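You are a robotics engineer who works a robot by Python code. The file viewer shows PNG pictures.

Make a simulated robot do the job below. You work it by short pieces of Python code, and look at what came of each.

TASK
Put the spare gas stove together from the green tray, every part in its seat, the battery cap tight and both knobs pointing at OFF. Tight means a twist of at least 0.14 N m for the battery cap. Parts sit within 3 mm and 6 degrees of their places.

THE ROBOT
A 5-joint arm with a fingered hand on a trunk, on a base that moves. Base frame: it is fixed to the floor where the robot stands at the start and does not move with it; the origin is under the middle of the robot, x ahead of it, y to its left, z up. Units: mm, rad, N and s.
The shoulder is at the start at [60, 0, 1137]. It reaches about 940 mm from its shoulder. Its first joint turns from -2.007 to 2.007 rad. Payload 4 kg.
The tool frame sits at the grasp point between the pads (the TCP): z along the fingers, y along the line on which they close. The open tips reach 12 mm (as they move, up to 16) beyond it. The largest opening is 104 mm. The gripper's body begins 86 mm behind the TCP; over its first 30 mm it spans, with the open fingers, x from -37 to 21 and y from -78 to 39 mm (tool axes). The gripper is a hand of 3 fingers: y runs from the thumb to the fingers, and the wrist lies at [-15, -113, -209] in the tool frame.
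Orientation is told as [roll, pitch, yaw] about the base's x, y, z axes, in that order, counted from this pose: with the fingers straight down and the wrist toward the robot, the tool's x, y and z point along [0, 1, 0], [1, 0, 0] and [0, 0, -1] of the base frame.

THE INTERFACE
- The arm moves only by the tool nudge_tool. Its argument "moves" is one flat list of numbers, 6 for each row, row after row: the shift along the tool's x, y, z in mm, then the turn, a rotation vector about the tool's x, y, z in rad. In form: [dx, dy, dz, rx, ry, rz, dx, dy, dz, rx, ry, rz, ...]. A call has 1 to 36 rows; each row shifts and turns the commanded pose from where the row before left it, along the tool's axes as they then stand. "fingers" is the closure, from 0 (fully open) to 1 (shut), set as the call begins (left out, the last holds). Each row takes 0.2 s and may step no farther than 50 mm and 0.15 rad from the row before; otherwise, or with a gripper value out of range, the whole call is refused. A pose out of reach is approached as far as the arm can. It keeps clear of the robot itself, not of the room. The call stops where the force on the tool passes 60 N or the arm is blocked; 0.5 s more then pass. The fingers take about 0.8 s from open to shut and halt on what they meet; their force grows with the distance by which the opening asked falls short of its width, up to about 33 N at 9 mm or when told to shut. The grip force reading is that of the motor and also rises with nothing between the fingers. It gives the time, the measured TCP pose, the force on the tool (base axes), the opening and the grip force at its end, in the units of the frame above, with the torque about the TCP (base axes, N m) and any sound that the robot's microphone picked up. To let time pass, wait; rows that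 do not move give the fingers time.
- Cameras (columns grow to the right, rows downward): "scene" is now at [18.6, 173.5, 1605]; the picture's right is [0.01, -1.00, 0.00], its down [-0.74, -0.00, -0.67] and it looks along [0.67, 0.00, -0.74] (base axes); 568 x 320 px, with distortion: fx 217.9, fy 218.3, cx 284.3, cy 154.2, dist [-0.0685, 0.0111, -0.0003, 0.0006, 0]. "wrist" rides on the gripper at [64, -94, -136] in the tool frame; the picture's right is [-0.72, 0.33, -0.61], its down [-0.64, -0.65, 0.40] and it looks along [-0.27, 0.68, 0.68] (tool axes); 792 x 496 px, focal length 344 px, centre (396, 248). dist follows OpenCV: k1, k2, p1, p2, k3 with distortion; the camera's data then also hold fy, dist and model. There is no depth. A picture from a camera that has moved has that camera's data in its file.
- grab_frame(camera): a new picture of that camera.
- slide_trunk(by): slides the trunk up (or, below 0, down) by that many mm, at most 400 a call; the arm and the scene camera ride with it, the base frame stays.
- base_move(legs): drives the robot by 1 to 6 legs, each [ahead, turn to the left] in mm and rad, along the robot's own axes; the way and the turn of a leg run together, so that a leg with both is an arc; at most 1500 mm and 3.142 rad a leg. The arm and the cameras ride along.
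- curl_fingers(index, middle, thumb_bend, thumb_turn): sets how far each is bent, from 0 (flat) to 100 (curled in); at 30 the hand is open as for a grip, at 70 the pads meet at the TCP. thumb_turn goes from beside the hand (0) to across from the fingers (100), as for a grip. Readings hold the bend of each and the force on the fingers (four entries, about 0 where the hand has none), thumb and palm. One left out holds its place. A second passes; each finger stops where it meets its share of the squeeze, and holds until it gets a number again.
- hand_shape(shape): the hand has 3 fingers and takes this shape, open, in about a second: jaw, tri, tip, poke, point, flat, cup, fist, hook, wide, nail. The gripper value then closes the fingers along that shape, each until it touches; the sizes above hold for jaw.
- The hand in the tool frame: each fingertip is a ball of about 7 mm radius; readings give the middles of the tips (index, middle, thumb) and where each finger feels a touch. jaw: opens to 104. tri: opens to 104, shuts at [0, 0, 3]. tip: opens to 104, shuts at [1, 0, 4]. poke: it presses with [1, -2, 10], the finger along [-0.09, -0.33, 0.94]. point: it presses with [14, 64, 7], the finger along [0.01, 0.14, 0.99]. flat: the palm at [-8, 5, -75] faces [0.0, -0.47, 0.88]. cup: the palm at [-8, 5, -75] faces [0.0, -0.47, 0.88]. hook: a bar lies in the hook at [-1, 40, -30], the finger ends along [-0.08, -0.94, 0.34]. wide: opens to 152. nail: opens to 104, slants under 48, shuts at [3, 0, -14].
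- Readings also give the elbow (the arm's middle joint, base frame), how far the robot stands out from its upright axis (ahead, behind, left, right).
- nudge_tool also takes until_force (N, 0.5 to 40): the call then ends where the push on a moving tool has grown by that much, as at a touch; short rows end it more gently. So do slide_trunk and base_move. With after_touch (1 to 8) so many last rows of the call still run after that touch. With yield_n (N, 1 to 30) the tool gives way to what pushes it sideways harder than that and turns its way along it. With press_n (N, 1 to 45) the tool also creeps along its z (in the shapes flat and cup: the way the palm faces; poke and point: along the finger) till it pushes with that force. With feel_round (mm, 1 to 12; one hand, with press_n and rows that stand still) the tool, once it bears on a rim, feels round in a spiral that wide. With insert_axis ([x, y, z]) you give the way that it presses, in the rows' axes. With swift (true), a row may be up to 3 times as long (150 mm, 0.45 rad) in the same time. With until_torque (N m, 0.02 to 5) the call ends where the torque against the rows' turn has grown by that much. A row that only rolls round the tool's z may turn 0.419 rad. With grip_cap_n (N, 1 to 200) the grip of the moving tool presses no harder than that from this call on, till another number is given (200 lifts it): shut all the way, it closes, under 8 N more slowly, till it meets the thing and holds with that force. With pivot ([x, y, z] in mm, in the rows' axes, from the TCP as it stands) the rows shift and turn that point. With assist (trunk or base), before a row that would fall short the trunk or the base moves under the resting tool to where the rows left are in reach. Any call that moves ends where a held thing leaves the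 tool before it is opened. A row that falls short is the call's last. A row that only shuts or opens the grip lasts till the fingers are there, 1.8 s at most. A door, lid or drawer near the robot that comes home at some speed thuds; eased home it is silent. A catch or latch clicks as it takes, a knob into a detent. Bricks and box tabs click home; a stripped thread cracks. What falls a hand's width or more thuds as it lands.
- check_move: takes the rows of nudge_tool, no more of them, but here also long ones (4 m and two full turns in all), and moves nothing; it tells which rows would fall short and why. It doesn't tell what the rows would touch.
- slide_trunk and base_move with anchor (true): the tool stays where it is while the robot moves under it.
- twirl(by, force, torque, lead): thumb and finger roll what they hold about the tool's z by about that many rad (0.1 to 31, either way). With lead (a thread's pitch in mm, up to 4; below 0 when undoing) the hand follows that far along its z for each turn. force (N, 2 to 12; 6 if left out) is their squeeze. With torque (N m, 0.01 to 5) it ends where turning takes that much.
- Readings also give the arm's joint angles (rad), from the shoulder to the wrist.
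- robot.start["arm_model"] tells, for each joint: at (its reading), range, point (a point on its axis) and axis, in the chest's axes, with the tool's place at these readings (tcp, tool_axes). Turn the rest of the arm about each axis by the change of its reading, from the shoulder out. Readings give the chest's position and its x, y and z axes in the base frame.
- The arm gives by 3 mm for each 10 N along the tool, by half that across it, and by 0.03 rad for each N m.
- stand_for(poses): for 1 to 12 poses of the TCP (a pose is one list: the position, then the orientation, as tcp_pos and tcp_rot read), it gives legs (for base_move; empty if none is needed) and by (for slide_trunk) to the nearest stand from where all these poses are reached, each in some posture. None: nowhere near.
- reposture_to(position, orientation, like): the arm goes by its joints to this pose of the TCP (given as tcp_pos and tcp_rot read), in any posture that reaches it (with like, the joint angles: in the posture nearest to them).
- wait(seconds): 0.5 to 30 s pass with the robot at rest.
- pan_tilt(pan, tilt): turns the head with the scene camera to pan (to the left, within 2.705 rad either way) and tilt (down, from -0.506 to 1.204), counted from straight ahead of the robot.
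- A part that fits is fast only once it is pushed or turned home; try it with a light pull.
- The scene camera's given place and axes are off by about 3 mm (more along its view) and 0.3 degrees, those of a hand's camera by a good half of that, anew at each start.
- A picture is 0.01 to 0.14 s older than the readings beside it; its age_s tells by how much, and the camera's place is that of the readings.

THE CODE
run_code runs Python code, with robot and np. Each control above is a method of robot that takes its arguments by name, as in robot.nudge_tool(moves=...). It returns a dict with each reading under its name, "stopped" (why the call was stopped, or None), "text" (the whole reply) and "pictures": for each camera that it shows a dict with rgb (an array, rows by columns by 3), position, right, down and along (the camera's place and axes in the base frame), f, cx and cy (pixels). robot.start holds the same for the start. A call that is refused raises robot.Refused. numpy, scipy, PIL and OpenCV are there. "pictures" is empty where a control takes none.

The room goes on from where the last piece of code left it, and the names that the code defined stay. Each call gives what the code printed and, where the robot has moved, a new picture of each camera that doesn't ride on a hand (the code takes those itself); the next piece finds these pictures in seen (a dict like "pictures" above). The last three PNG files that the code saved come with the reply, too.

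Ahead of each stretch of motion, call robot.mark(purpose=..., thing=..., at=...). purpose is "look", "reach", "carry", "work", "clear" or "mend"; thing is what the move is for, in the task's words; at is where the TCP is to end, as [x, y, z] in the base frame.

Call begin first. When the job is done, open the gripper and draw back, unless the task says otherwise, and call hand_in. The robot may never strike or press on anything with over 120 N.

Request:
begin()

```text
The code runs in /workdir/runs/start0.
time: 0.0
tcp_pos: [180.3, 367.2, 1019.0]
tcp_rot: [0.005, 0.0, 1.204]
contact_force: [-0.6, 0.0, 0.2]
wrist_torque: [0.03, 0.01, 0.03]
finger_gap: 103.5
grasp_force: 0.0
shape: jaw
bend: [30.0, 30.0, 30.0, 97.0]
finger forces: [0.0, 0.0, 0.1, 0.0, 0.1, 0.0]
fingertips: [[6.7, 57.2, 2.5], [-10.8, 59.2, 4.0], [0.5, -58.1, 2.9]]
joint angles: [-1.213, -0.061, 0.0, 2.512, 0.0, 0.045, 0.01]
elbow: [68.1, 17.9, 1479.7]
trunk travel left (down, up): [-650.0, 340.0]
robot x, y, heading: [2.9, 1.1, -0.002]
stands out: [286.0, 286.0, 436.0, 326.0]
chest position: [-0.7, -0.1, 1136.6]
chest axes: [[1.0, 0.0, 0.0], [0.0, 1.0, -0.0001], [0.0, 0.0001, 1.0]]
head pan, tilt: [0.005, 0.841]
at 0 s; pictures: scene
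```

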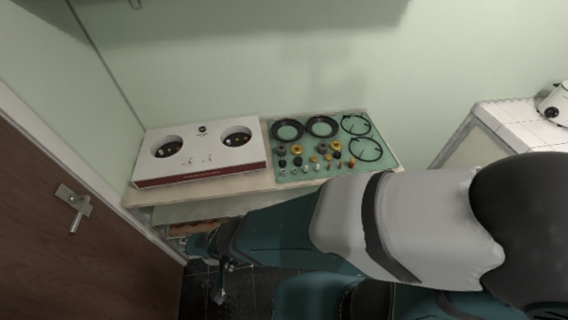

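```python
import numpy as np, cv2, json
from PIL import Image
print({k:(v if k not in('pictures','text') else '...') for k,v in robot.start.items()})
p=robot.start['pictures']
for k,v in p.items():
    print(k,{a:b for a,b in v.items() if a!='rgb'})
s=robot.grab_frame(camera='scene')
print(s.keys())
im=s['pictures']['scene']['rgb']
Image.fromarray(im[90:220,110:420]).resize((1860,780),Image.BICUBIC).save('a.png')
w=robot.grab_frame(camera='wrist')
Image.fromarray(w['pictures']['wrist']['rgb']).save('w.png')
print({a:b for a,b in w['pictures']['wrist'].items() if a!='rgb'})
```

```text
{'stopped': None, 'text': '...', 'time': 0.0, 'tcp_pos': [180.3, 367.2, 1019.0], 'tcp_rot': [0.005, 0.0, 1.204], 'contact_force': [-0.6, 0.0, 0.2], 'wrist_torque': [0.03, 0.01, 0.03], 'finger_gap': 103.5, 'grasp_force': 0.0, 'shape': 'jaw', 'bend': [30.0, 30.0, 30.0, 97.0], 'finger forces': [0.0, 0.0, 0.1, 0.0, 0.1, 0.0], 'fingertips': [[6.7, 57.2, 2.5], [-10.8, 59.2, 4.0], [0.5, -58.1, 2.9]], 'joint angles': [-1.213, -0.061, 0.0, 2.512, 0.0, 0.045, 0.01], 'elbow': [68.1, 17.9, 1479.7], 'trunk travel left (down, up)': [-650.0, 340.0], 'robot x, y, heading': [2.9, 1.1, -0.002], 'stands out': [286.0, 286.0, 436.0, 326.0], 'chest position': [-0.7, -0.1, 1136.6], 'chest axes': [[1.0, 0.0, 0.0], [0.0, 1.0, -0.0001], [0.0, 0.0001, 1.0]], 'head pan, tilt': [0.005, 0.841], 'pictures': '...', 'arm_model': {'at': [-1.2137, -0.06161, 0.0, 2.51223, 0.0, 0.04538, 0.01134], 'range': [[-1.95477, 1.95477], [-0.31416, 2.70526], [0.0, 0.0], [0.03491, 2.56563], [0.0, 0.0], [-2.00713, 2.00713], [-3.00197, 3.00197]], 'point': [[60.0, -0.1, -99.9], [60.0, -0.2, 0.1], [57.8, -6.0, 101.7], [65.8, 15.2, 341.1], [101.1, 109.9, 277.5], [154.8, 253.9, 91.6], [169.5, 293.4, 35.7]], 'axis': [[0.0, 0.0001, -1.0], [-0.9369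, 0.3495, 0.0001], [0.0, 0.0, 0.0], [-0.9369, 0.3495, 0.0001], [0.0, 0.0, 0.0], [-0.9369, 0.3495, 0.0001], [0.2103, 0.5639, -0.7986]], 'slides': [False, False, False, False, False, False, False], 'tcp': [180.0, 365.8, -117.5], 'tool_axes': [[-0.9337, 0.3579, 0.0069], [0.358, 0.9337, 0.0], [-0.0064, 0.0024, -1.0]]}}
scene {'position': array([  18.6,  173.5, 1605. ]), 'right': array([ 6.e-03, -1.e+00,  1.e-04]), 'down': array([-0.7449, -0.0046, -0.6672]), 'along': array([ 0.6672,  0.0039, -0.7449]), 'f': 217.9, 'cx': 284.3, 'cy': 154.2, 'fy': 218.3, 'dist': array([-0.0685,  0.0111, -0.0003,  0.0006,  0.    ]), 'model': 'radial', 'age_s': 0.023}
wrist {'position': array([  87.4,  301.6, 1156.6]), 'right': array([0.7913, 0.0459, 0.6097]), 'down': array([ 0.3628, -0.8379, -0.4078]), 'along': array([ 0.4921,  0.5439, -0.6797]), 'f': 344.2, 'cx': 396.0, 'cy': 248.0, 'age_s': 0.017}
dict_keys(['stopped', 'text', 'taken', 'pictures'])
{'position': array([  87.4,  301.6, 1156.6]), 'right': array([0.7913, 0.0459, 0.6097]), 'down': array([ 0.3628, -0.8379, -0.4078]), 'along': array([ 0.4921,  0.5439, -0.6797]), 'f': 344.2, 'cx': 396.0, 'cy': 248.0, 'age_s': 0.017}
at 0 s; pictures: a.png, w.png
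```

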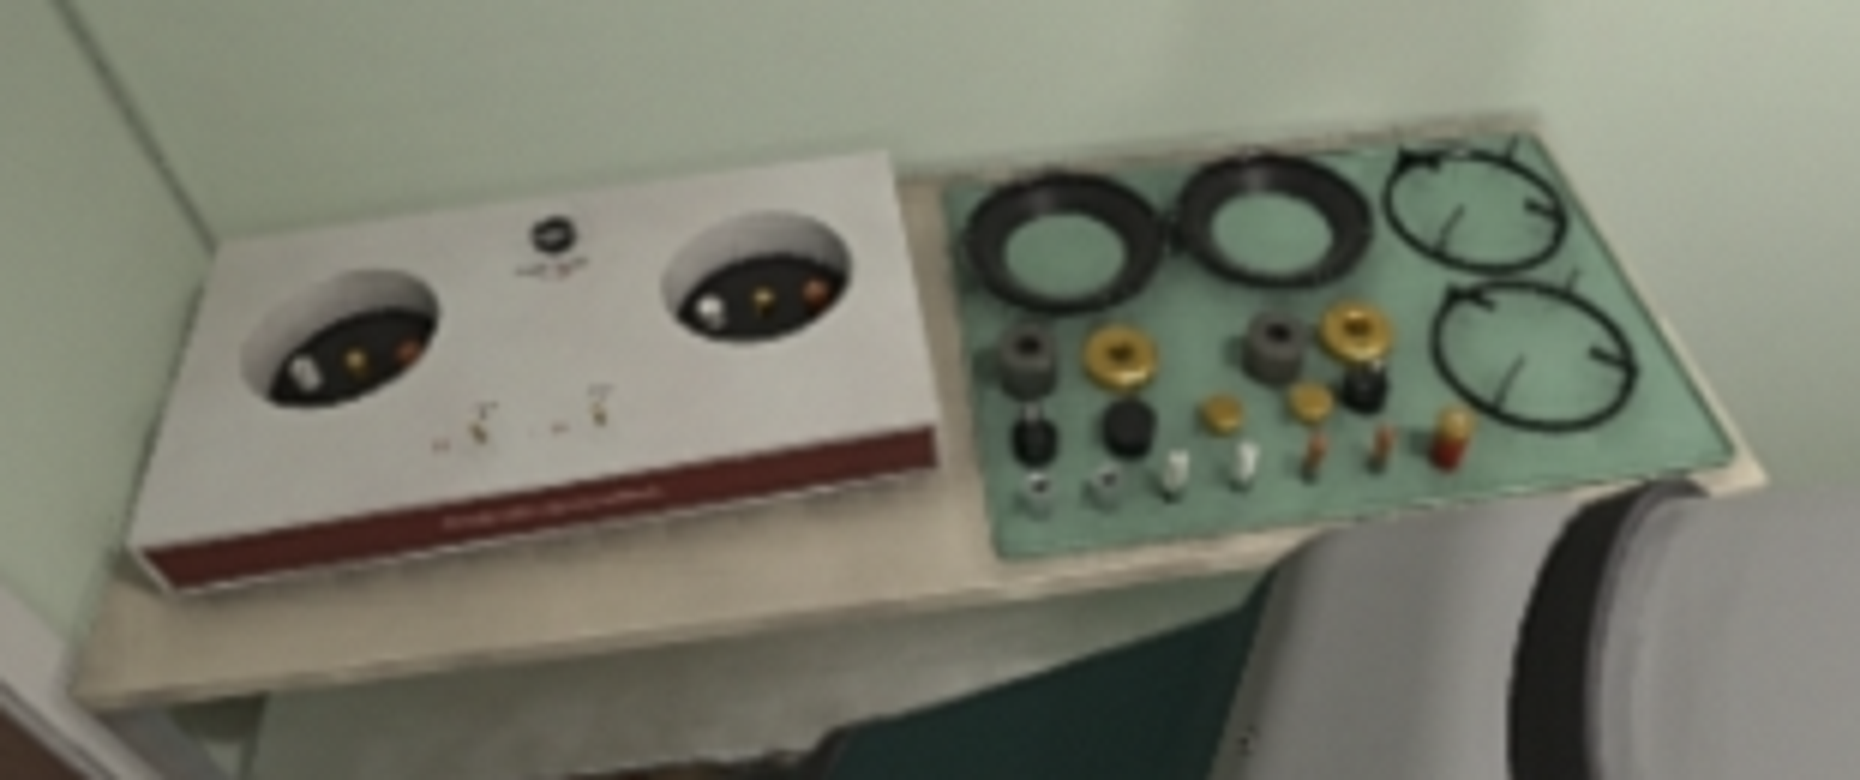

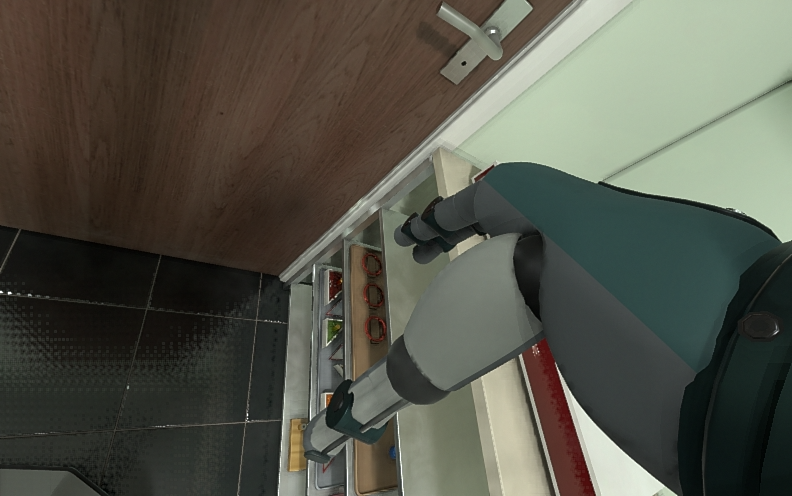

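```python
import time, os
from scipy.spatial.transform import Rotation as Rot
from scipy.optimize import least_squares
np.set_printoptions(precision=3,suppress=True,linewidth=150)
def ray(c,u,v):
    if 'dist' in c and c['dist'] is not None:
        K=np.array([[c['f'],0,c['cx']],[0,c.get('fy',c['f']),c['cy']],[0,0,1.]])
        x,y=cv2.undistortPointsIter(np.array([[[u,v]]],float),K,np.array(c['dist'],float),None,None,(3,50,1e-9))[0,0]
    else:
        x,y=(u-c['cx'])/c['f'],(v-c['cy'])/c['f']
    d=np.array(c['along'])+x*np.array(c['right'])+y*np.array(c['down'])
    return np.array(c['position'],float),d/np.linalg.norm(d)
def proj(c,P):
    P=np.atleast_2d(np.array(P,float))-c['position']
    z=P@c['along'];x=P@c['right']/z;y=P@c['down']/z
    if 'dist' in c and c['dist'] is not None:
        k1,k2,p1,p2,k3=c['dist'];r2=x*x+y*y;k=1+k1*r2+k2*r2**2+k3*r2**3
        x,y=x*k+2*p1*x*y+p2*(r2+2*x*x),y*k+p1*(r2+2*y*y)+2*p2*x*y
    return np.c_[c['cx']+c['f']*x,c['cy']+c.get('fy',c['f'])*y]
def onz(c,u,v,z):
    o,d=ray(c,u,v);return o+d*(z-o[2])/d[2]
def tri(obs):
    A=np.zeros((3,3));b=np.zeros(3);rs=[ray(*o) for o in obs]
    for o,d in rs:
        M=np.eye(3)-np.outer(d,d);A+=M;b+=M@o
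    P=np.linalg.solve(A,b)
    return P,[float(np.linalg.norm(np.cross(P-o,d))) for o,d in rs]
S0=s['pictures']['scene'];W0=w['pictures']['wrist']
print(tri([(S0,122,205.5),(W0,439,147)]))
print(tri([(S0,138,188.5),(W0,473,179)]))
for n,(u,v) in dict(tabFL=(122,205.5),tabFR=(404,169.5),tabBR=(366,109),trayFL=(276,182.5),trayFR=(398.5,166.5),trayBR=(365,112),trayBL=(267,120)).items():
    print(n,[onz(S0,u,v,z) for z in (850,900)])
print(robot.start['text'])
print([m for m in dir(robot) if not m.startswith('_')])
```

```text
(array([427.079, 848.663, 822.152]), [5.545615703077481, 5.545615703077442])
(array([507.21 , 806.342, 832.885]), [2.2880185694450654, 2.2880185694450077])
tabFL [array([417.153, 821.924, 850.   ]), array([390.759, 778.982, 900.   ])]
tabFR [array([ 606.508, -356.903,  850.   ]), array([ 567.574, -321.777,  900.   ])]
tabBR [array([1048.645, -293.752,  850.   ]), array([ 980.43 , -262.809,  900.   ])]
trayFL [array([536.388, 211.142, 850.   ]), array([502.097, 208.649, 900.   ])]
trayFR [array([ 623.593, -337.42 ,  850.   ]), array([ 583.528, -303.584,  900.   ])]
trayBR [array([1020.092, -280.744,  850.   ]), array([ 953.768, -250.661,  900.   ])]
trayBL [array([942.837, 272.808, 850.   ]), array([881.63 , 266.231, 900.   ])]
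time: 0.0
tcp_pos: [180.3, 367.2, 1019.0]
tcp_rot: [0.005, 0.0, 1.204]
contact_force: [-0.6, 0.0, 0.2]
wrist_torque: [0.03, 0.01, 0.03]
finger_gap: 103.5
grasp_force: 0.0
shape: jaw
bend: [30.0, 30.0, 30.0, 97.0]
finger forces: [0.0, 0.0, 0.1, 0.0, 0.1, 0.0]
fingertips: [[6.7, 57.2, 2.5], [-10.8, 59.2, 4.0], [0.5, -58.1, 2.9]]
joint angles: [-1.213, -0.061, 0.0, 2.512, 0.0, 0.045, 0.01]
elbow: [68.1, 17.9, 1479.7]
trunk travel left (down, up): [-650.0, 340.0]
robot x, y, heading: [2.9, 1.1, -0.002]
stands out: [286.0, 286.0, 436.0, 326.0]
chest position: [-0.7, -0.1, 1136.6]
chest axes: [[1.0, 0.0, 0.0], [0.0, 1.0, -0.0001], [0.0, 0.0001, 1.0]]
head pan, tilt: [0.005, 0.841]
['Refused', 'start']
at 0 s; pictures: none, as the robot has not moved
```

```python
AM=robot.start['arm_model']
JI=[0,1,3,5,6]
q0=np.array(AM['at'])[JI];JP=np.array(AM['point'])[JI];JA=np.array(AM['axis'])[JI];JR=np.array(AM['range'])[JI]
T0=np.eye(4);T0[:3,:3]=np.array(AM['tool_axes']).T;T0[:3,3]=AM['tcp']
U_,_,V_=np.linalg.svd(T0[:3,:3]);T0[:3,:3]=U_@V_
def fk_chest(q,allp=False):
    T=np.eye(4);pts=[]
    for i in range(5):
        pts.append(T[:3,:3]@JP[i]+T[:3,3])
        R=Rot.from_rotvec(JA[i]/np.linalg.norm(JA[i])*(q[i]-q0[i])).as_matrix()
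        A=np.eye(4);A[:3,:3]=R;A[:3,3]=JP[i]-R@JP[i];T=T@A
    T=T@T0
    return (T,pts) if allp else T
RD=np.array([[0,1,0],[1,0,0],[0,0,-1.]]).T
def rpy2R(r): return Rot.from_euler('xyz',r).as_matrix()@RD
def R2rpy(R): return Rot.from_matrix(R@RD.T).as_euler('xyz')
print(rpy2R(robot.start['tcp_rot']).T)
print(fk_chest(np.array([0,*q0[1:4],0])))
for i in range(5): print(fk_chest(np.array([0,*q0[1:4],0]),True)[1][i])
def P6(u,v): return 110+u/6-0.42,90+v/6-0.42
ZT=818
for n,(u,v,z) in dict(tFL=(72,697,ZT),tFR=(1768,478,ZT),tBR=(1538,115,ZT),sFL=(128,547,900),sFR=(935,425,900),sBR=(888,150,900),sBL=(220,243,900),wellL=(340,337,900),wellR=(756,276,900),bat=(553,235,900),kL=(480,440,900),kR=(600,420,900),
  drip1=(1065,243,ZT+15),drip2=(1272,221,ZT+15),gr1=(1475,210,ZT+10),gr2=(1533,355,ZT+10),body1=(1027,360,ZT+15),crown1=(1121,357,ZT+10),body2=(1274,345,ZT+15),crown2=(1357,333,ZT+10),knob1=(1035,440,ZT+10),bcap=(1128,427,ZT+10),cap1=(1222,413,ZT+10),cap2=(1310,403,ZT+10),knob2=(1362,390,ZT+10),
  s1=(1038,495,ZT+15),s2=(1106,485,ZT+15),e1=(1174,475,ZT+15),e2=(1244,465,ZT+15),t1=(1313,455,ZT+15),t2=(1381,447,ZT+15),batt=(1450,440,ZT+25)).items():
    print(n,onz(S0,*P6(u,v),z))
```

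```text
[[-0.933  0.359  0.005]
 [ 0.359  0.933  0.   ]
 [-0.005  0.002 -1.   ]]
[[  -0.       1.      -0.     444.624]
 [   1.       0.       0.      14.974]
 [   0.      -0.      -1.    -117.639]
 [   0.       0.       0.       1.   ]]
[ 60.   -0.1 -99.9]
[59.916 -0.141  0.1  ]
[ 76.404  -0.215 341.098]
[331.132  -0.145  91.575]
[373.274  -0.107  35.671]
tFL [432.86  850.685 818.   ]
tFR [ 632.915 -381.115  818.   ]
tBR [1094.837 -313.664  818.   ]
sFL [502.217 796.955 900.   ]
sFR [614.283 257.03  900.   ]
sBR [925.648 318.023 900.   ]
sBL [806.567 865.609 900.   ]
wellL [698.708 720.406 900.   ]
wellR [766.499 408.073 900.   ]
bat [815.009 583.67  900.   ]
kL [597.929 579.431 900.   ]
kR [617.174 497.245 900.   ]
drip1 [880.917 163.893 833.   ]
drip2 [911.805 -21.988 833.   ]
gr1 [ 935.165 -212.124  828.   ]
gr2 [ 753.035 -221.326  828.   ]
body1 [739.984 194.951 833.   ]
crown1 [748.466 118.531 828.   ]
body2 [758.021  -6.798 833.   ]
crown2 [777.098 -78.847 828.   ]
knob1 [660.515 187.506 828.   ]
bcap [674.019 115.399 828.   ]
cap1 [688.777  41.058 828.   ]
cap2 [699.588 -29.643 828.   ]
knob2 [713.611 -73.204 828.   ]
s1 [603.802 184.531 833.   ]
s2 [613.394 134.07  833.   ]
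e1 [623.077  82.929 833.   ]
e2 [632.869  29.526 833.   ]
t1 [642.773 -23.965 833.   ]
t2 [650.827 -77.278 833.   ]
batt [ 649.693 -128.047  843.   ]
at 0 s; pictures: none, as the robot has not moved
```

```python
robot.mark(purpose="look",thing="room above the table",at=[180,367,1019])
r=robot.pan_tilt(pan=0.16,tilt=0.35)
S1=robot.grab_frame(camera='scene')['pictures']['scene']
print({a:b for a,b in S1.items() if a!='rgb'})
Image.fromarray(S1['rgb']).resize((1704,960),Image.BICUBIC).save('a.png')
```

```text
{'position': array([  31.9,  188.1, 1647.7]), 'right': array([ 0.161, -0.987,  0.   ]), 'down': array([-0.341, -0.056, -0.939]), 'along': array([ 0.926,  0.151, -0.345]), 'f': 217.9, 'cx': 284.3, 'cy': 154.2, 'fy': 218.3, 'dist': array([-0.069,  0.011, -0.   ,  0.001,  0.   ]), 'model': 'radial', 'age_s': 0.024}
at 1 s; pictures: scene, a.png
```

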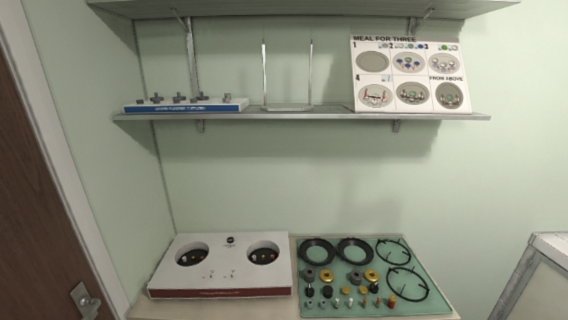

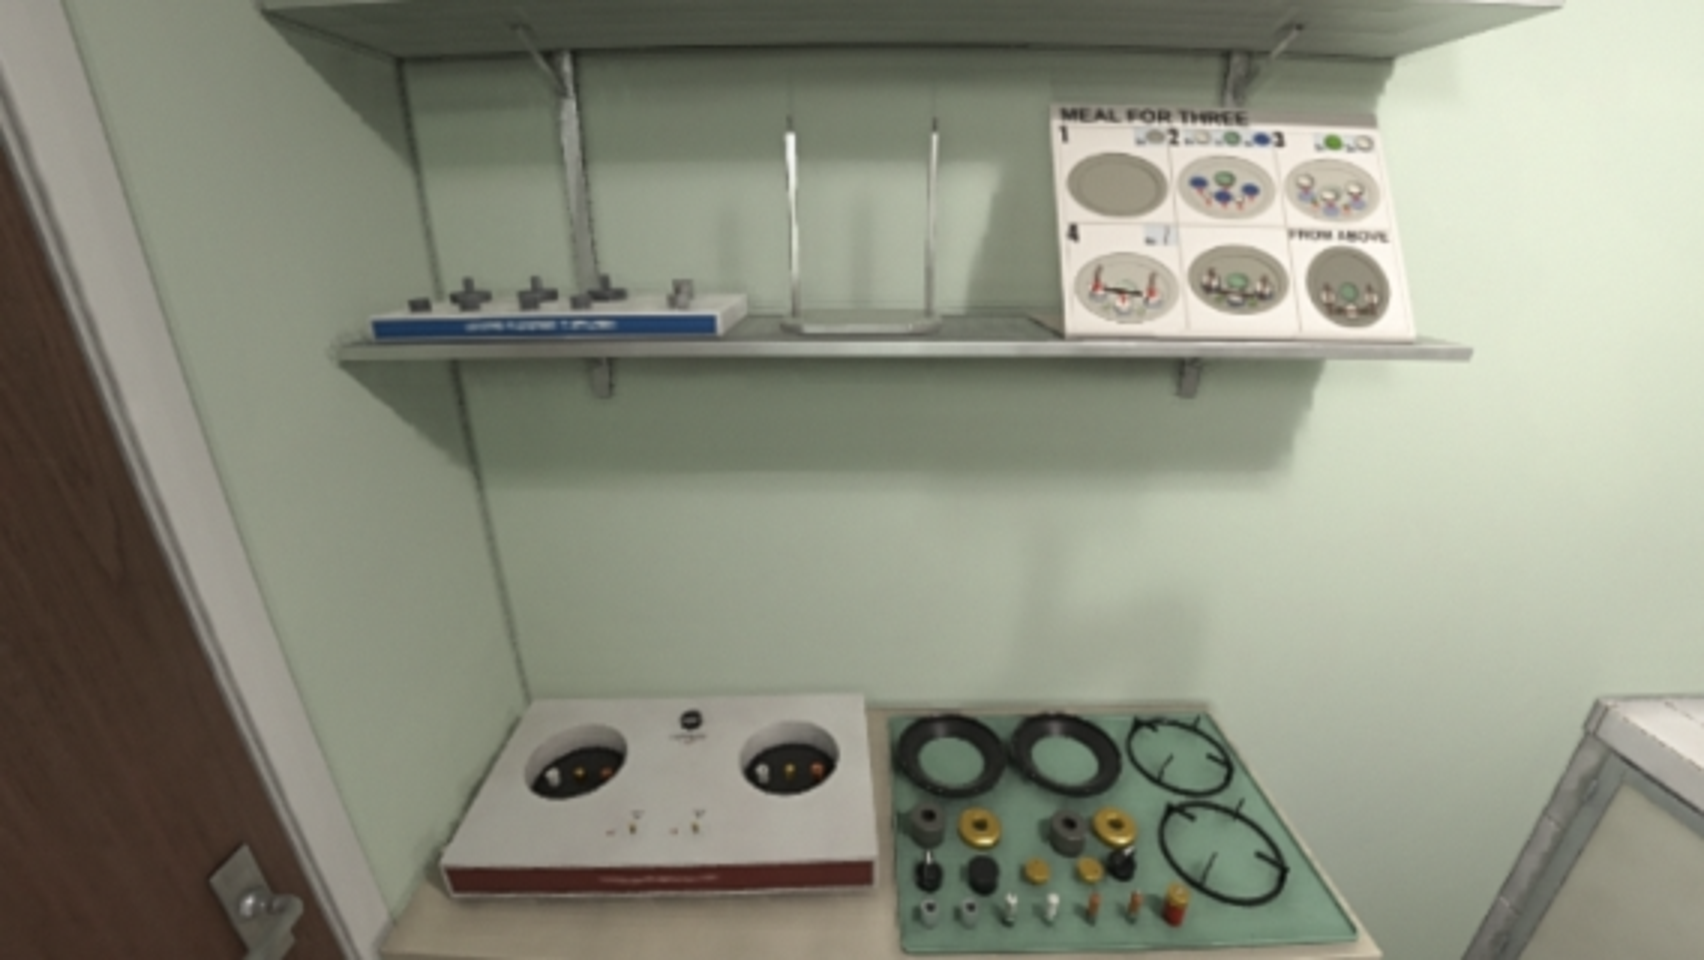

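```python
import pickle
LOG=[];PICS={}
ST={'r':robot.start}
def upd(r,show=True):
    ST['r']=r;LOG.append({k:v for k,v in r.items() if k!='pictures'})
    if show: print('t',r['time'],'pos',r['tcp_pos'],'rot',r['tcp_rot'],'F',r['contact_force'],'T',r['wrist_torque'],'gap',r['finger_gap'],'gf',r['grasp_force'],'stop',r['stopped'])
    return r
def cur():
    r=ST['r'];return np.array(r['tcp_pos'],float),rpy2R(r['tcp_rot'])
def axis1():
    r=ST['r'];C=np.array(r['chest axes']).T;return np.array(r['chest position'])+C@np.array([60,0,0.])
def Rat(P,pitch=0.,a=None):
    a=axis1() if a is None else a
    d=np.array(P[:2])-a[:2];yaw=np.arctan2(d[1],d[0])-np.arcsin(15/np.linalg.norm(d))
    return rpy2R([0,pitch,yaw])
def rows_from(poses,start=None):
    P,R=cur() if start is None else start
    out=[]
    for Pn,Rn in poses:
        out+=list(R.T@(np.array(Pn)-P))+list(Rot.from_matrix(R.T@Rn).as_rotvec());P,R=np.array(Pn,float),Rn
    return [float(x) for x in out]
def rounded(pts,rad=40):
    pts=[np.array(p,float) for p in pts];out=[pts[0]]
    for i in range(1,len(pts)-1):
        a,b,c=pts[i-1],pts[i],pts[i+1];la,lc=np.linalg.norm(b-a),np.linalg.norm(c-b)
        r_=rad[i-1] if np.iterable(rad) else rad
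        p0=b+(a-b)/la*min(r_,la*0.5);p1=b+(c-b)/lc*min(r_,lc*0.5)
        for t in np.linspace(0,1,16): out.append((1-t)**2*p0+2*t*(1-t)*b+t*t*p1)
    out.append(pts[-1]);return np.array(out)
def sample(dense,vmax=44,v0=14,v1=8,acc=12):
    s=np.r_[0,np.cumsum(np.linalg.norm(np.diff(dense,axis=0),axis=1))];L=s[-1]
    for n in range(1,200):
        st=np.array([min(vmax,v0+acc*i,v1+acc*(n-1-i)) for i in range(n)],float)
        if st.sum()>=L: break
    ss=np.cumsum(st)*L/st.sum()
    return np.array([np.interp(ss,s,dense[:,k]) for k in range(3)]).T
def plan(pts,pitch=0.,rad=40,vmax=44,v0=14,v1=8,acc=12):
    P,R=cur();p0=R2rpy(R);p0=Rot.from_matrix(R@RD.T).as_euler('xyz')[1]
    Ps=sample(rounded([P]+list(pts),rad),vmax,v0,v1,acc);n=len(Ps)
    return [(Q,Rat(Q,p0+(pitch-p0)*min(1,(i+1)/max(1,n-2)))) for i,Q in enumerate(Ps)]
def go(pts,pitch=0.,rad=40,vmax=44,v0=14,v1=8,acc=12,show=True,**kw):
    poses=plan(pts,pitch,rad,vmax,v0,v1,acc)
    assert len(poses)<=36,len(poses)
    return upd(robot.nudge_tool(moves=rows_from(poses),**kw),show)
def snap(name,cam='wrist',save=None):
    c=robot.grab_frame(camera=cam)['pictures'][cam];c=dict(c);c['tcp']=cur();c['rd']=LOG[-1] if LOG else None;PICS[name]=c
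    pickle.dump(c,open(f'pic_{name}.pkl','wb'))
    if save: Image.fromarray(c['rgb']).save(save)
    return c
def crop(c,box,k,fn,marks=None):
    x0,y0,x1,y1=box;im=cv2.resize(np.ascontiguousarray(c['rgb'][y0:y1,x0:x1]),None,fx=k,fy=k,interpolation=cv2.INTER_CUBIC)
    if marks is not None:
        for u,v in marks: cv2.circle(im,(int(round((u-x0+.5)*k-.5)),int(round((v-y0+.5)*k-.5))),2,(255,0,0),-1)
    if fn: Image.fromarray(im).save(fn)
    return im
upd(r)
print('handle',tri([(S0,72,232),(W0,441,10)]))
a=axis1()
arc=[a[:2].tolist() for _ in range(0)]
pts=[[a[0]+(386+i*4)*np.cos(t),a[1]+(386+i*4)*np.sin(t),1019+i*5] for i,t in enumerate(np.linspace(1.25,-0.45,8))][1:]
poses=plan(pts,rad=60)
rows=rows_from(poses);print(len(poses),pts[-1])
print(robot.check_move(moves=rows)['text'])
```

```text
t 1.3 pos [180.2, 367.2, 1019.0] rot [0.005, 0.0, 1.204] F [-0.5, -0.5, 0.0] T [-0.02, -0.02, 0.02] gap 103.5 gf 0.1 stop None
handle (array([ 236.985,  787.862, 1019.663]), [1.1145342979247626, 1.1145342979247859])
19 [np.float64(432.0851003740082), np.float64(-180.1757311220493), 1054]
every row is in reach
fingertips at the last pose, as now bent (base frame): [[486.0, -203.0, 1051.0], [479.0, -218.0, 1050.0], [380.0, -153.0, 1052.0]]
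at 1 s; pictures: scene
```

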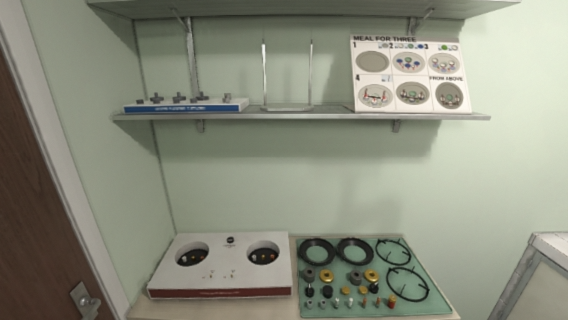

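```python
robot.mark(purpose="reach",thing="green tray with the stove parts",at=[620,190,1054])
upd(robot.nudge_tool(moves=rows))
upd(robot.base_move(legs=[[0,1.015],[355,0]]))
print(ST['r']['robot x, y, heading'],ST['r']['stands out'])
snap('w1',save='w1.png')
upd(robot.base_move(legs=[[0,-0.845]]))
print(ST['r']['robot x, y, heading'],ST['r']['stands out'],ST['r']['chest position'],ST['r']['chest axes'])
snap('w2',save='w2.png')
upd(robot.pan_tilt(pan=-0.1,tilt=0.95))
c=snap('s2','scene');Image.fromarray(c['rgb']).resize((1704,960),Image.BICUBIC).save('a.png')
```

```text
t 5.7 pos [431.8, -180.3, 1053.6] rot [-0.004, 0.007, -0.486] F [-0.2, 0.4, -0.1] T [0.0, 0.03, -0.02] gap 103.5 gf 0.0 stop None
t 10.8 pos [582.4, 557.2, 1054.0] rot [-0.003, 0.006, 0.505] F [1.5, 0.5, 0.7] T [-0.01, -0.02, -0.02] gap 103.5 gf 0.2 stop None
[193.9, 298.0, 0.989] [499.0, 286.0, 326.0, 326.0]
t 13.4 pos [647.1, 177.1, 1053.2] rot [-0.004, 0.006, -0.344] F [0.0, -0.5, -0.7] T [0.02, 0.0, -0.05] gap 103.5 gf 0.1 stop None
[193.8, 299.5, 0.143] [498.0, 286.0, 326.0, 326.0] [194.3, 297.8, 1136.0] [[0.99, 0.1413, 0.0001], [-0.1413, 0.99, -0.0002], [-0.0001, 0.0002, 1.0]]
t 14.8 pos [647.1, 176.9, 1053.1] rot [-0.004, 0.006, -0.344] F [0.2, 0.7, 0.3] T [-0.01, 0.01, 0.01] gap 103.5 gf 0.1 stop None
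at 15 s; pictures: scene, w1.png, w2.png, a.png
```

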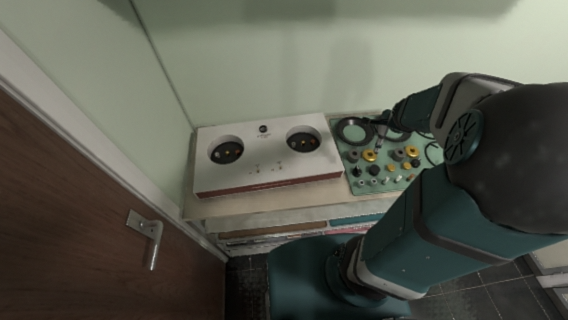

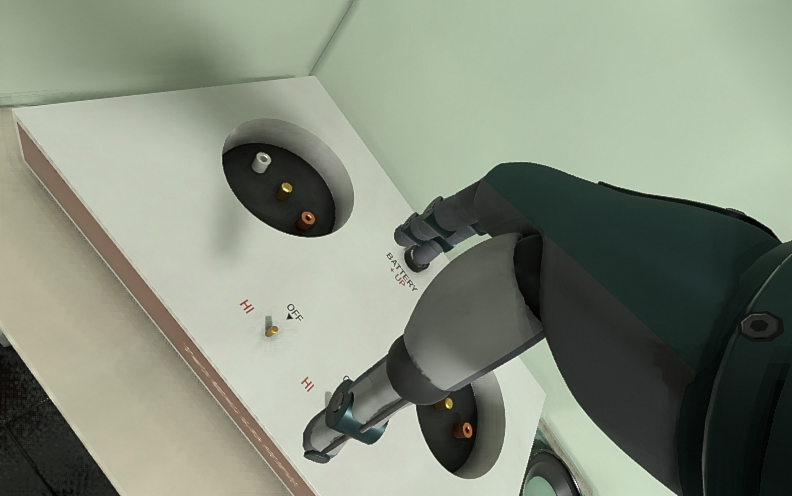

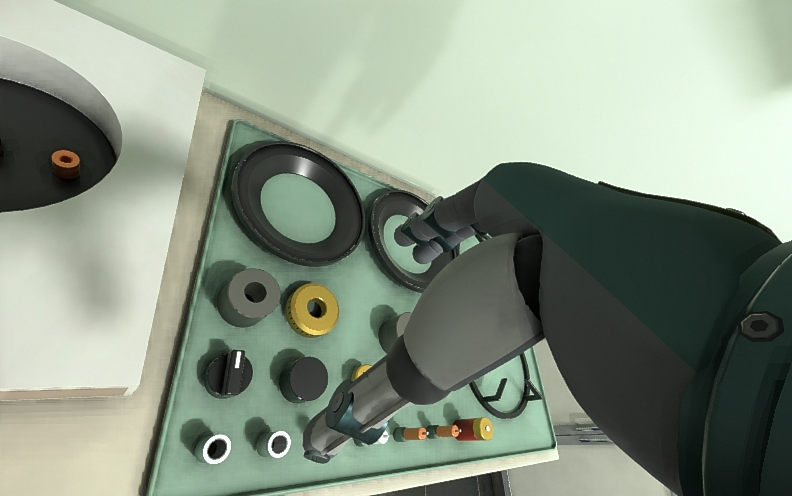

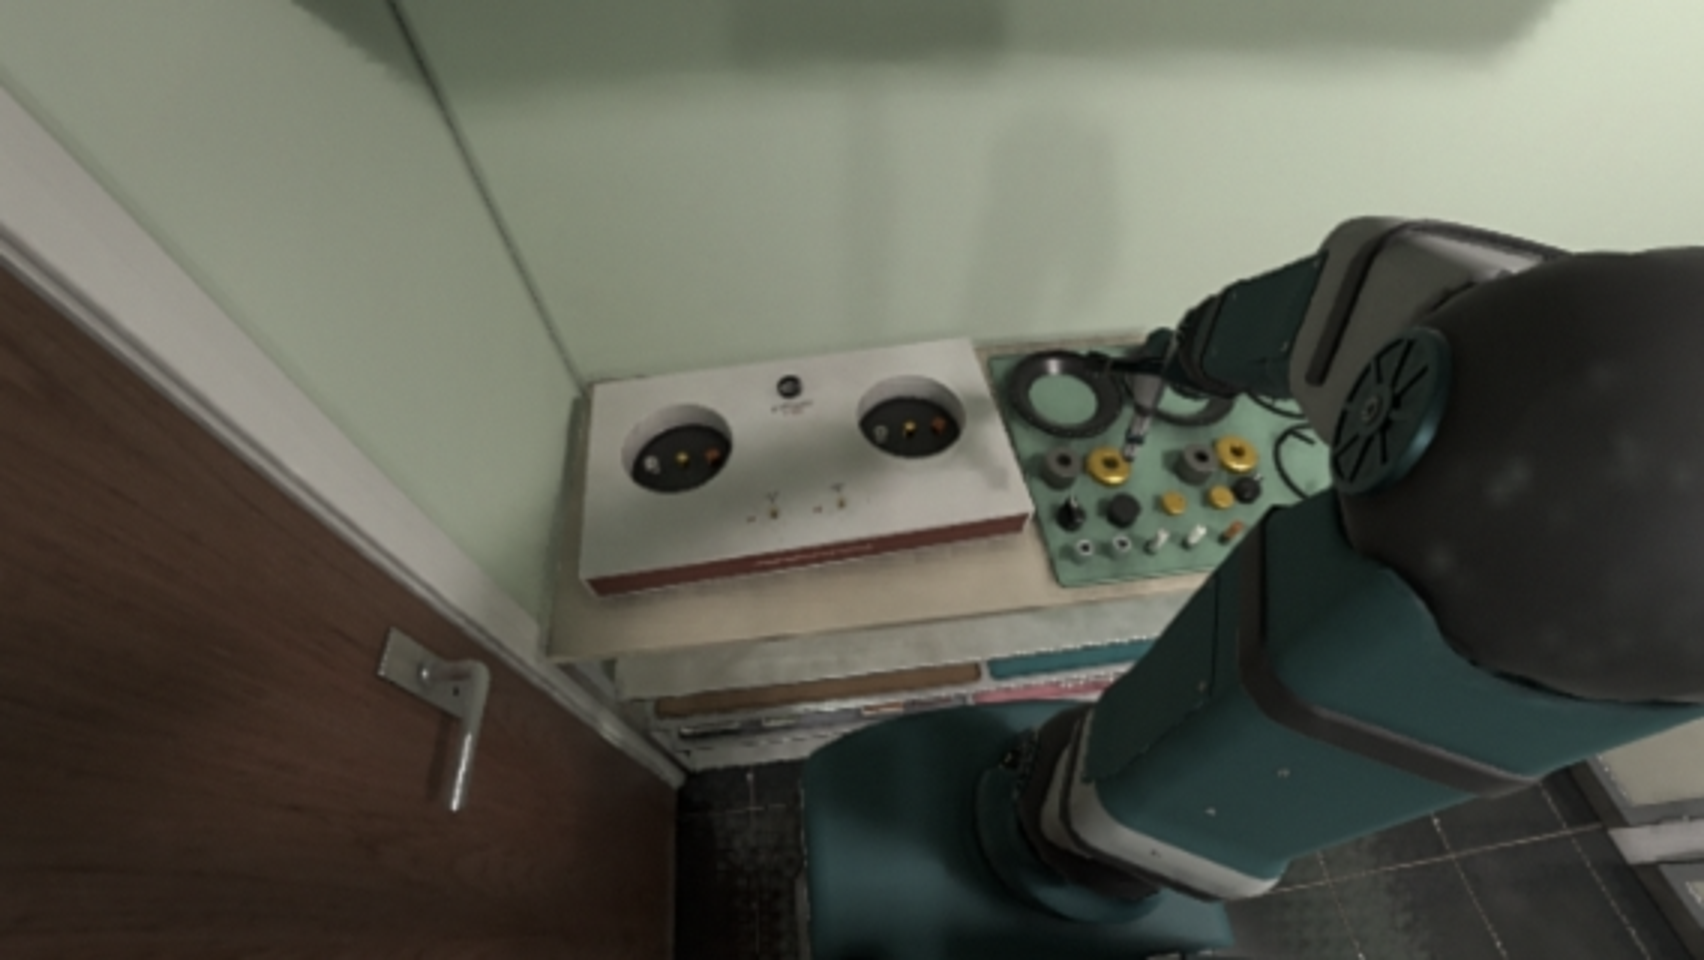

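```python
crop(PICS['w1'],(200,100,440,400),4,'a.png')
crop(PICS['w2'],(170,250,400,490),5,'b.png')
crop(PICS['w2'],(370,350,570,470),7,'c.png')
```

```text
at 15 s; pictures: a.png, b.png, c.png
```

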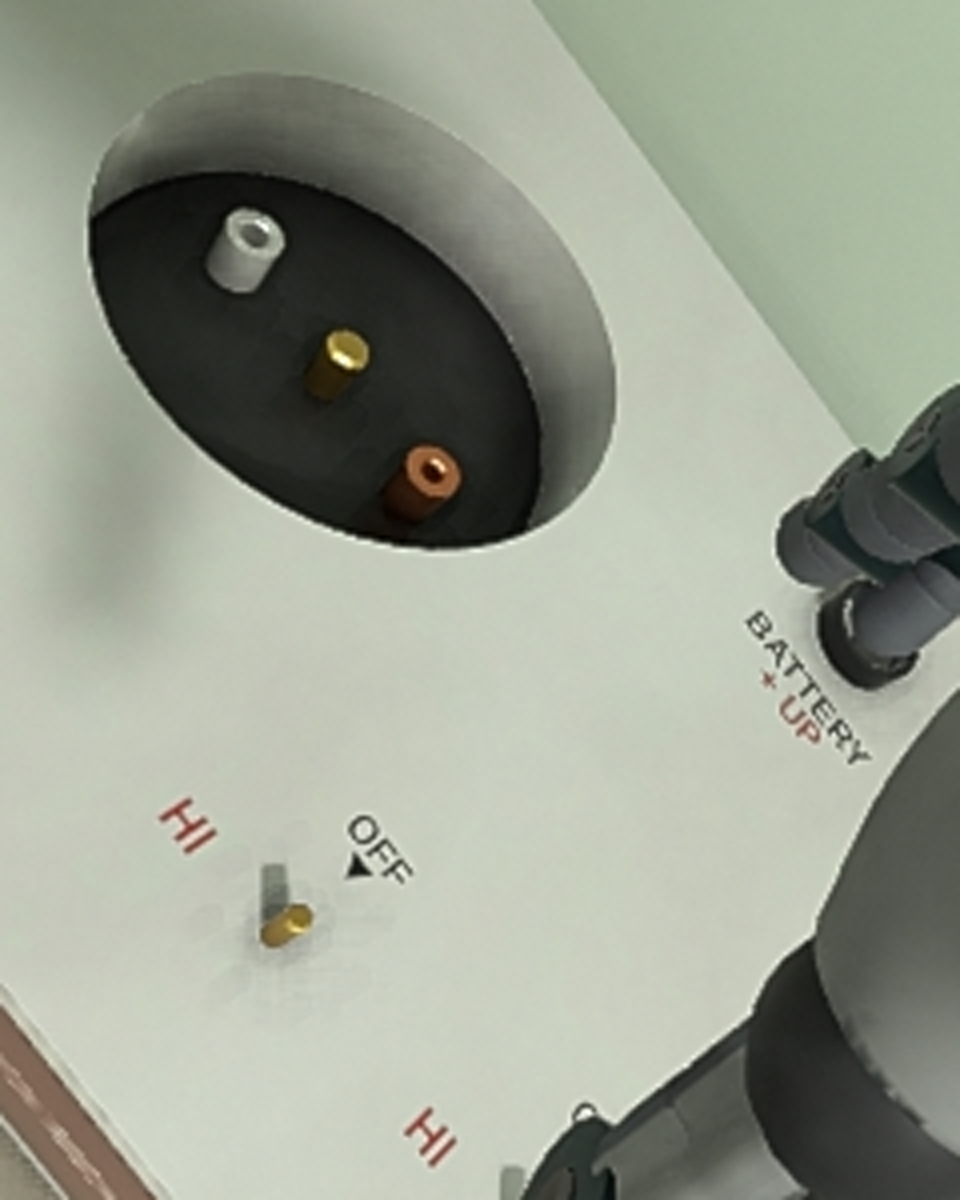

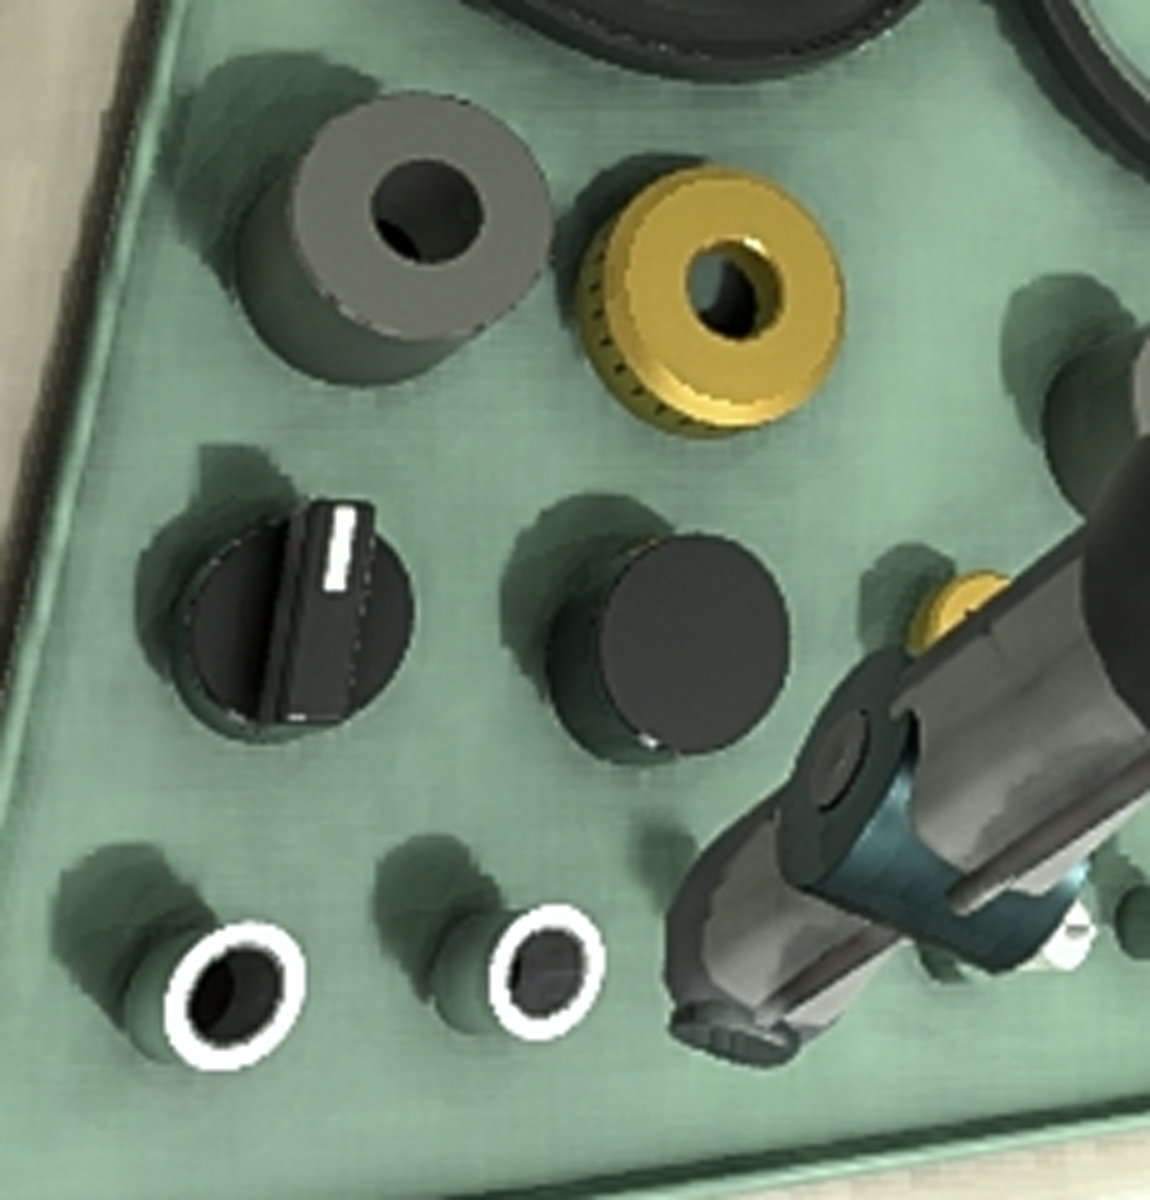

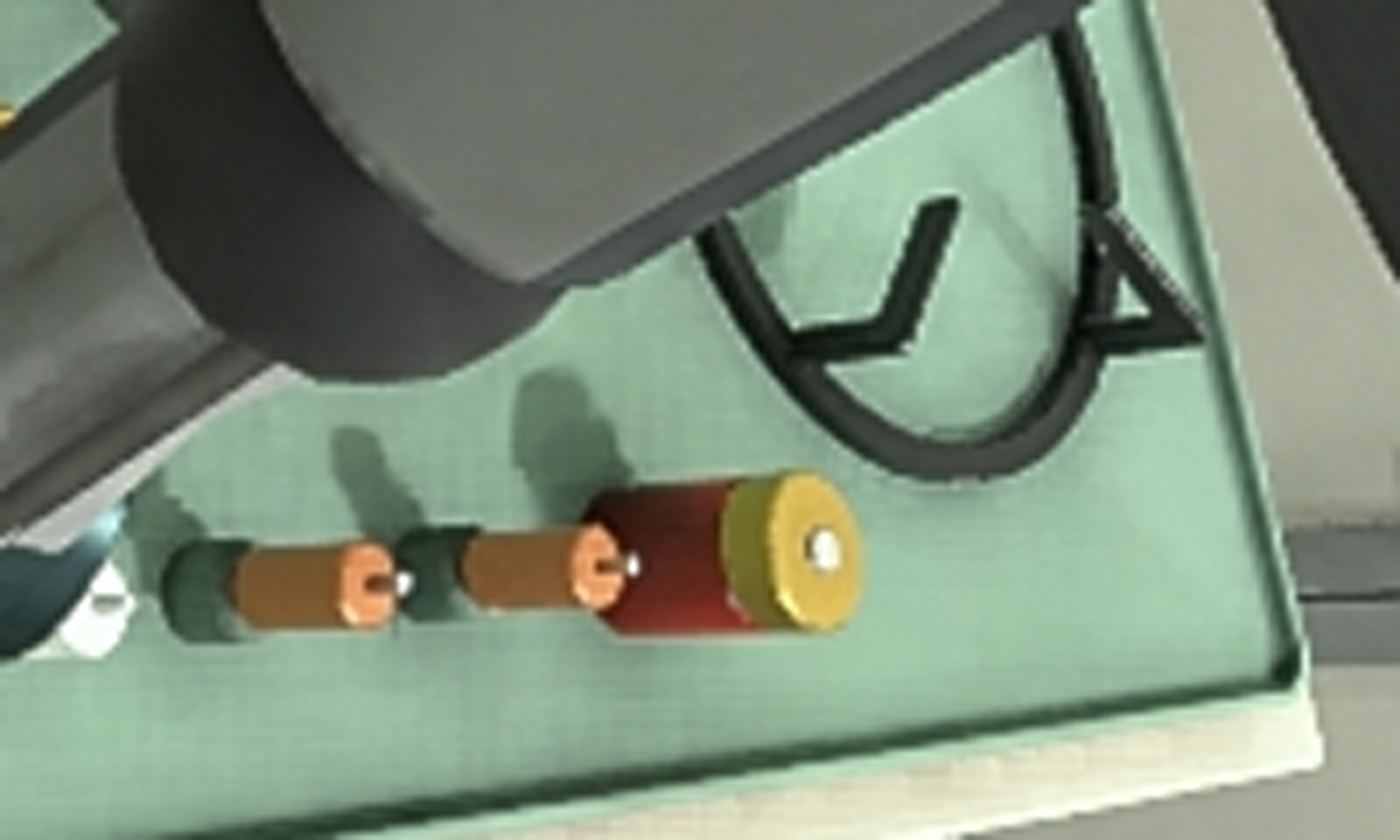

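```python
w1,w2,s2=PICS['w1'],PICS['w2'],PICS['s2']
crop(w1,(400,360,570,496),7,'a.png')
crop(w2,(0,20,260,230),5,'b.png')
crop(w2,(215,110,495,310),5,'c.png')
for c in (w1,w2): print({a:b for a,b in c.items() if a not in('rgb','rd')})
```

```text
{'position': array([ 469.4,  569.3, 1188.8]), 'right': array([ 0.636, -0.468,  0.613]), 'down': array([-0.263, -0.879, -0.398]), 'along': array([ 0.725,  0.091, -0.682]), 'f': 344.2, 'cx': 396.0, 'cy': 248.0, 'age_s': 0.02, 'tcp': (array([ 582.4,  557.2, 1054. ]), array([[-0.484,  0.875, -0.004],
       [ 0.875,  0.484, -0.006],
       [-0.003, -0.006, -1.   ]]))}
{'position': array([ 581.2,  270. , 1189.9]), 'right': array([ 0.068, -0.787,  0.613]), 'down': array([-0.833, -0.384, -0.4  ]), 'along': array([ 0.549, -0.483, -0.681]), 'f': 344.2, 'cx': 396.0, 'cy': 248.0, 'age_s': 0.028, 'tcp': (array([ 647.1,  177.1, 1053.2]), array([[ 0.337,  0.941, -0.007],
       [ 0.941, -0.337, -0.002],
       [-0.004, -0.006, -1.   ]]))}
at 15 s; pictures: a.png, b.png, c.png
```

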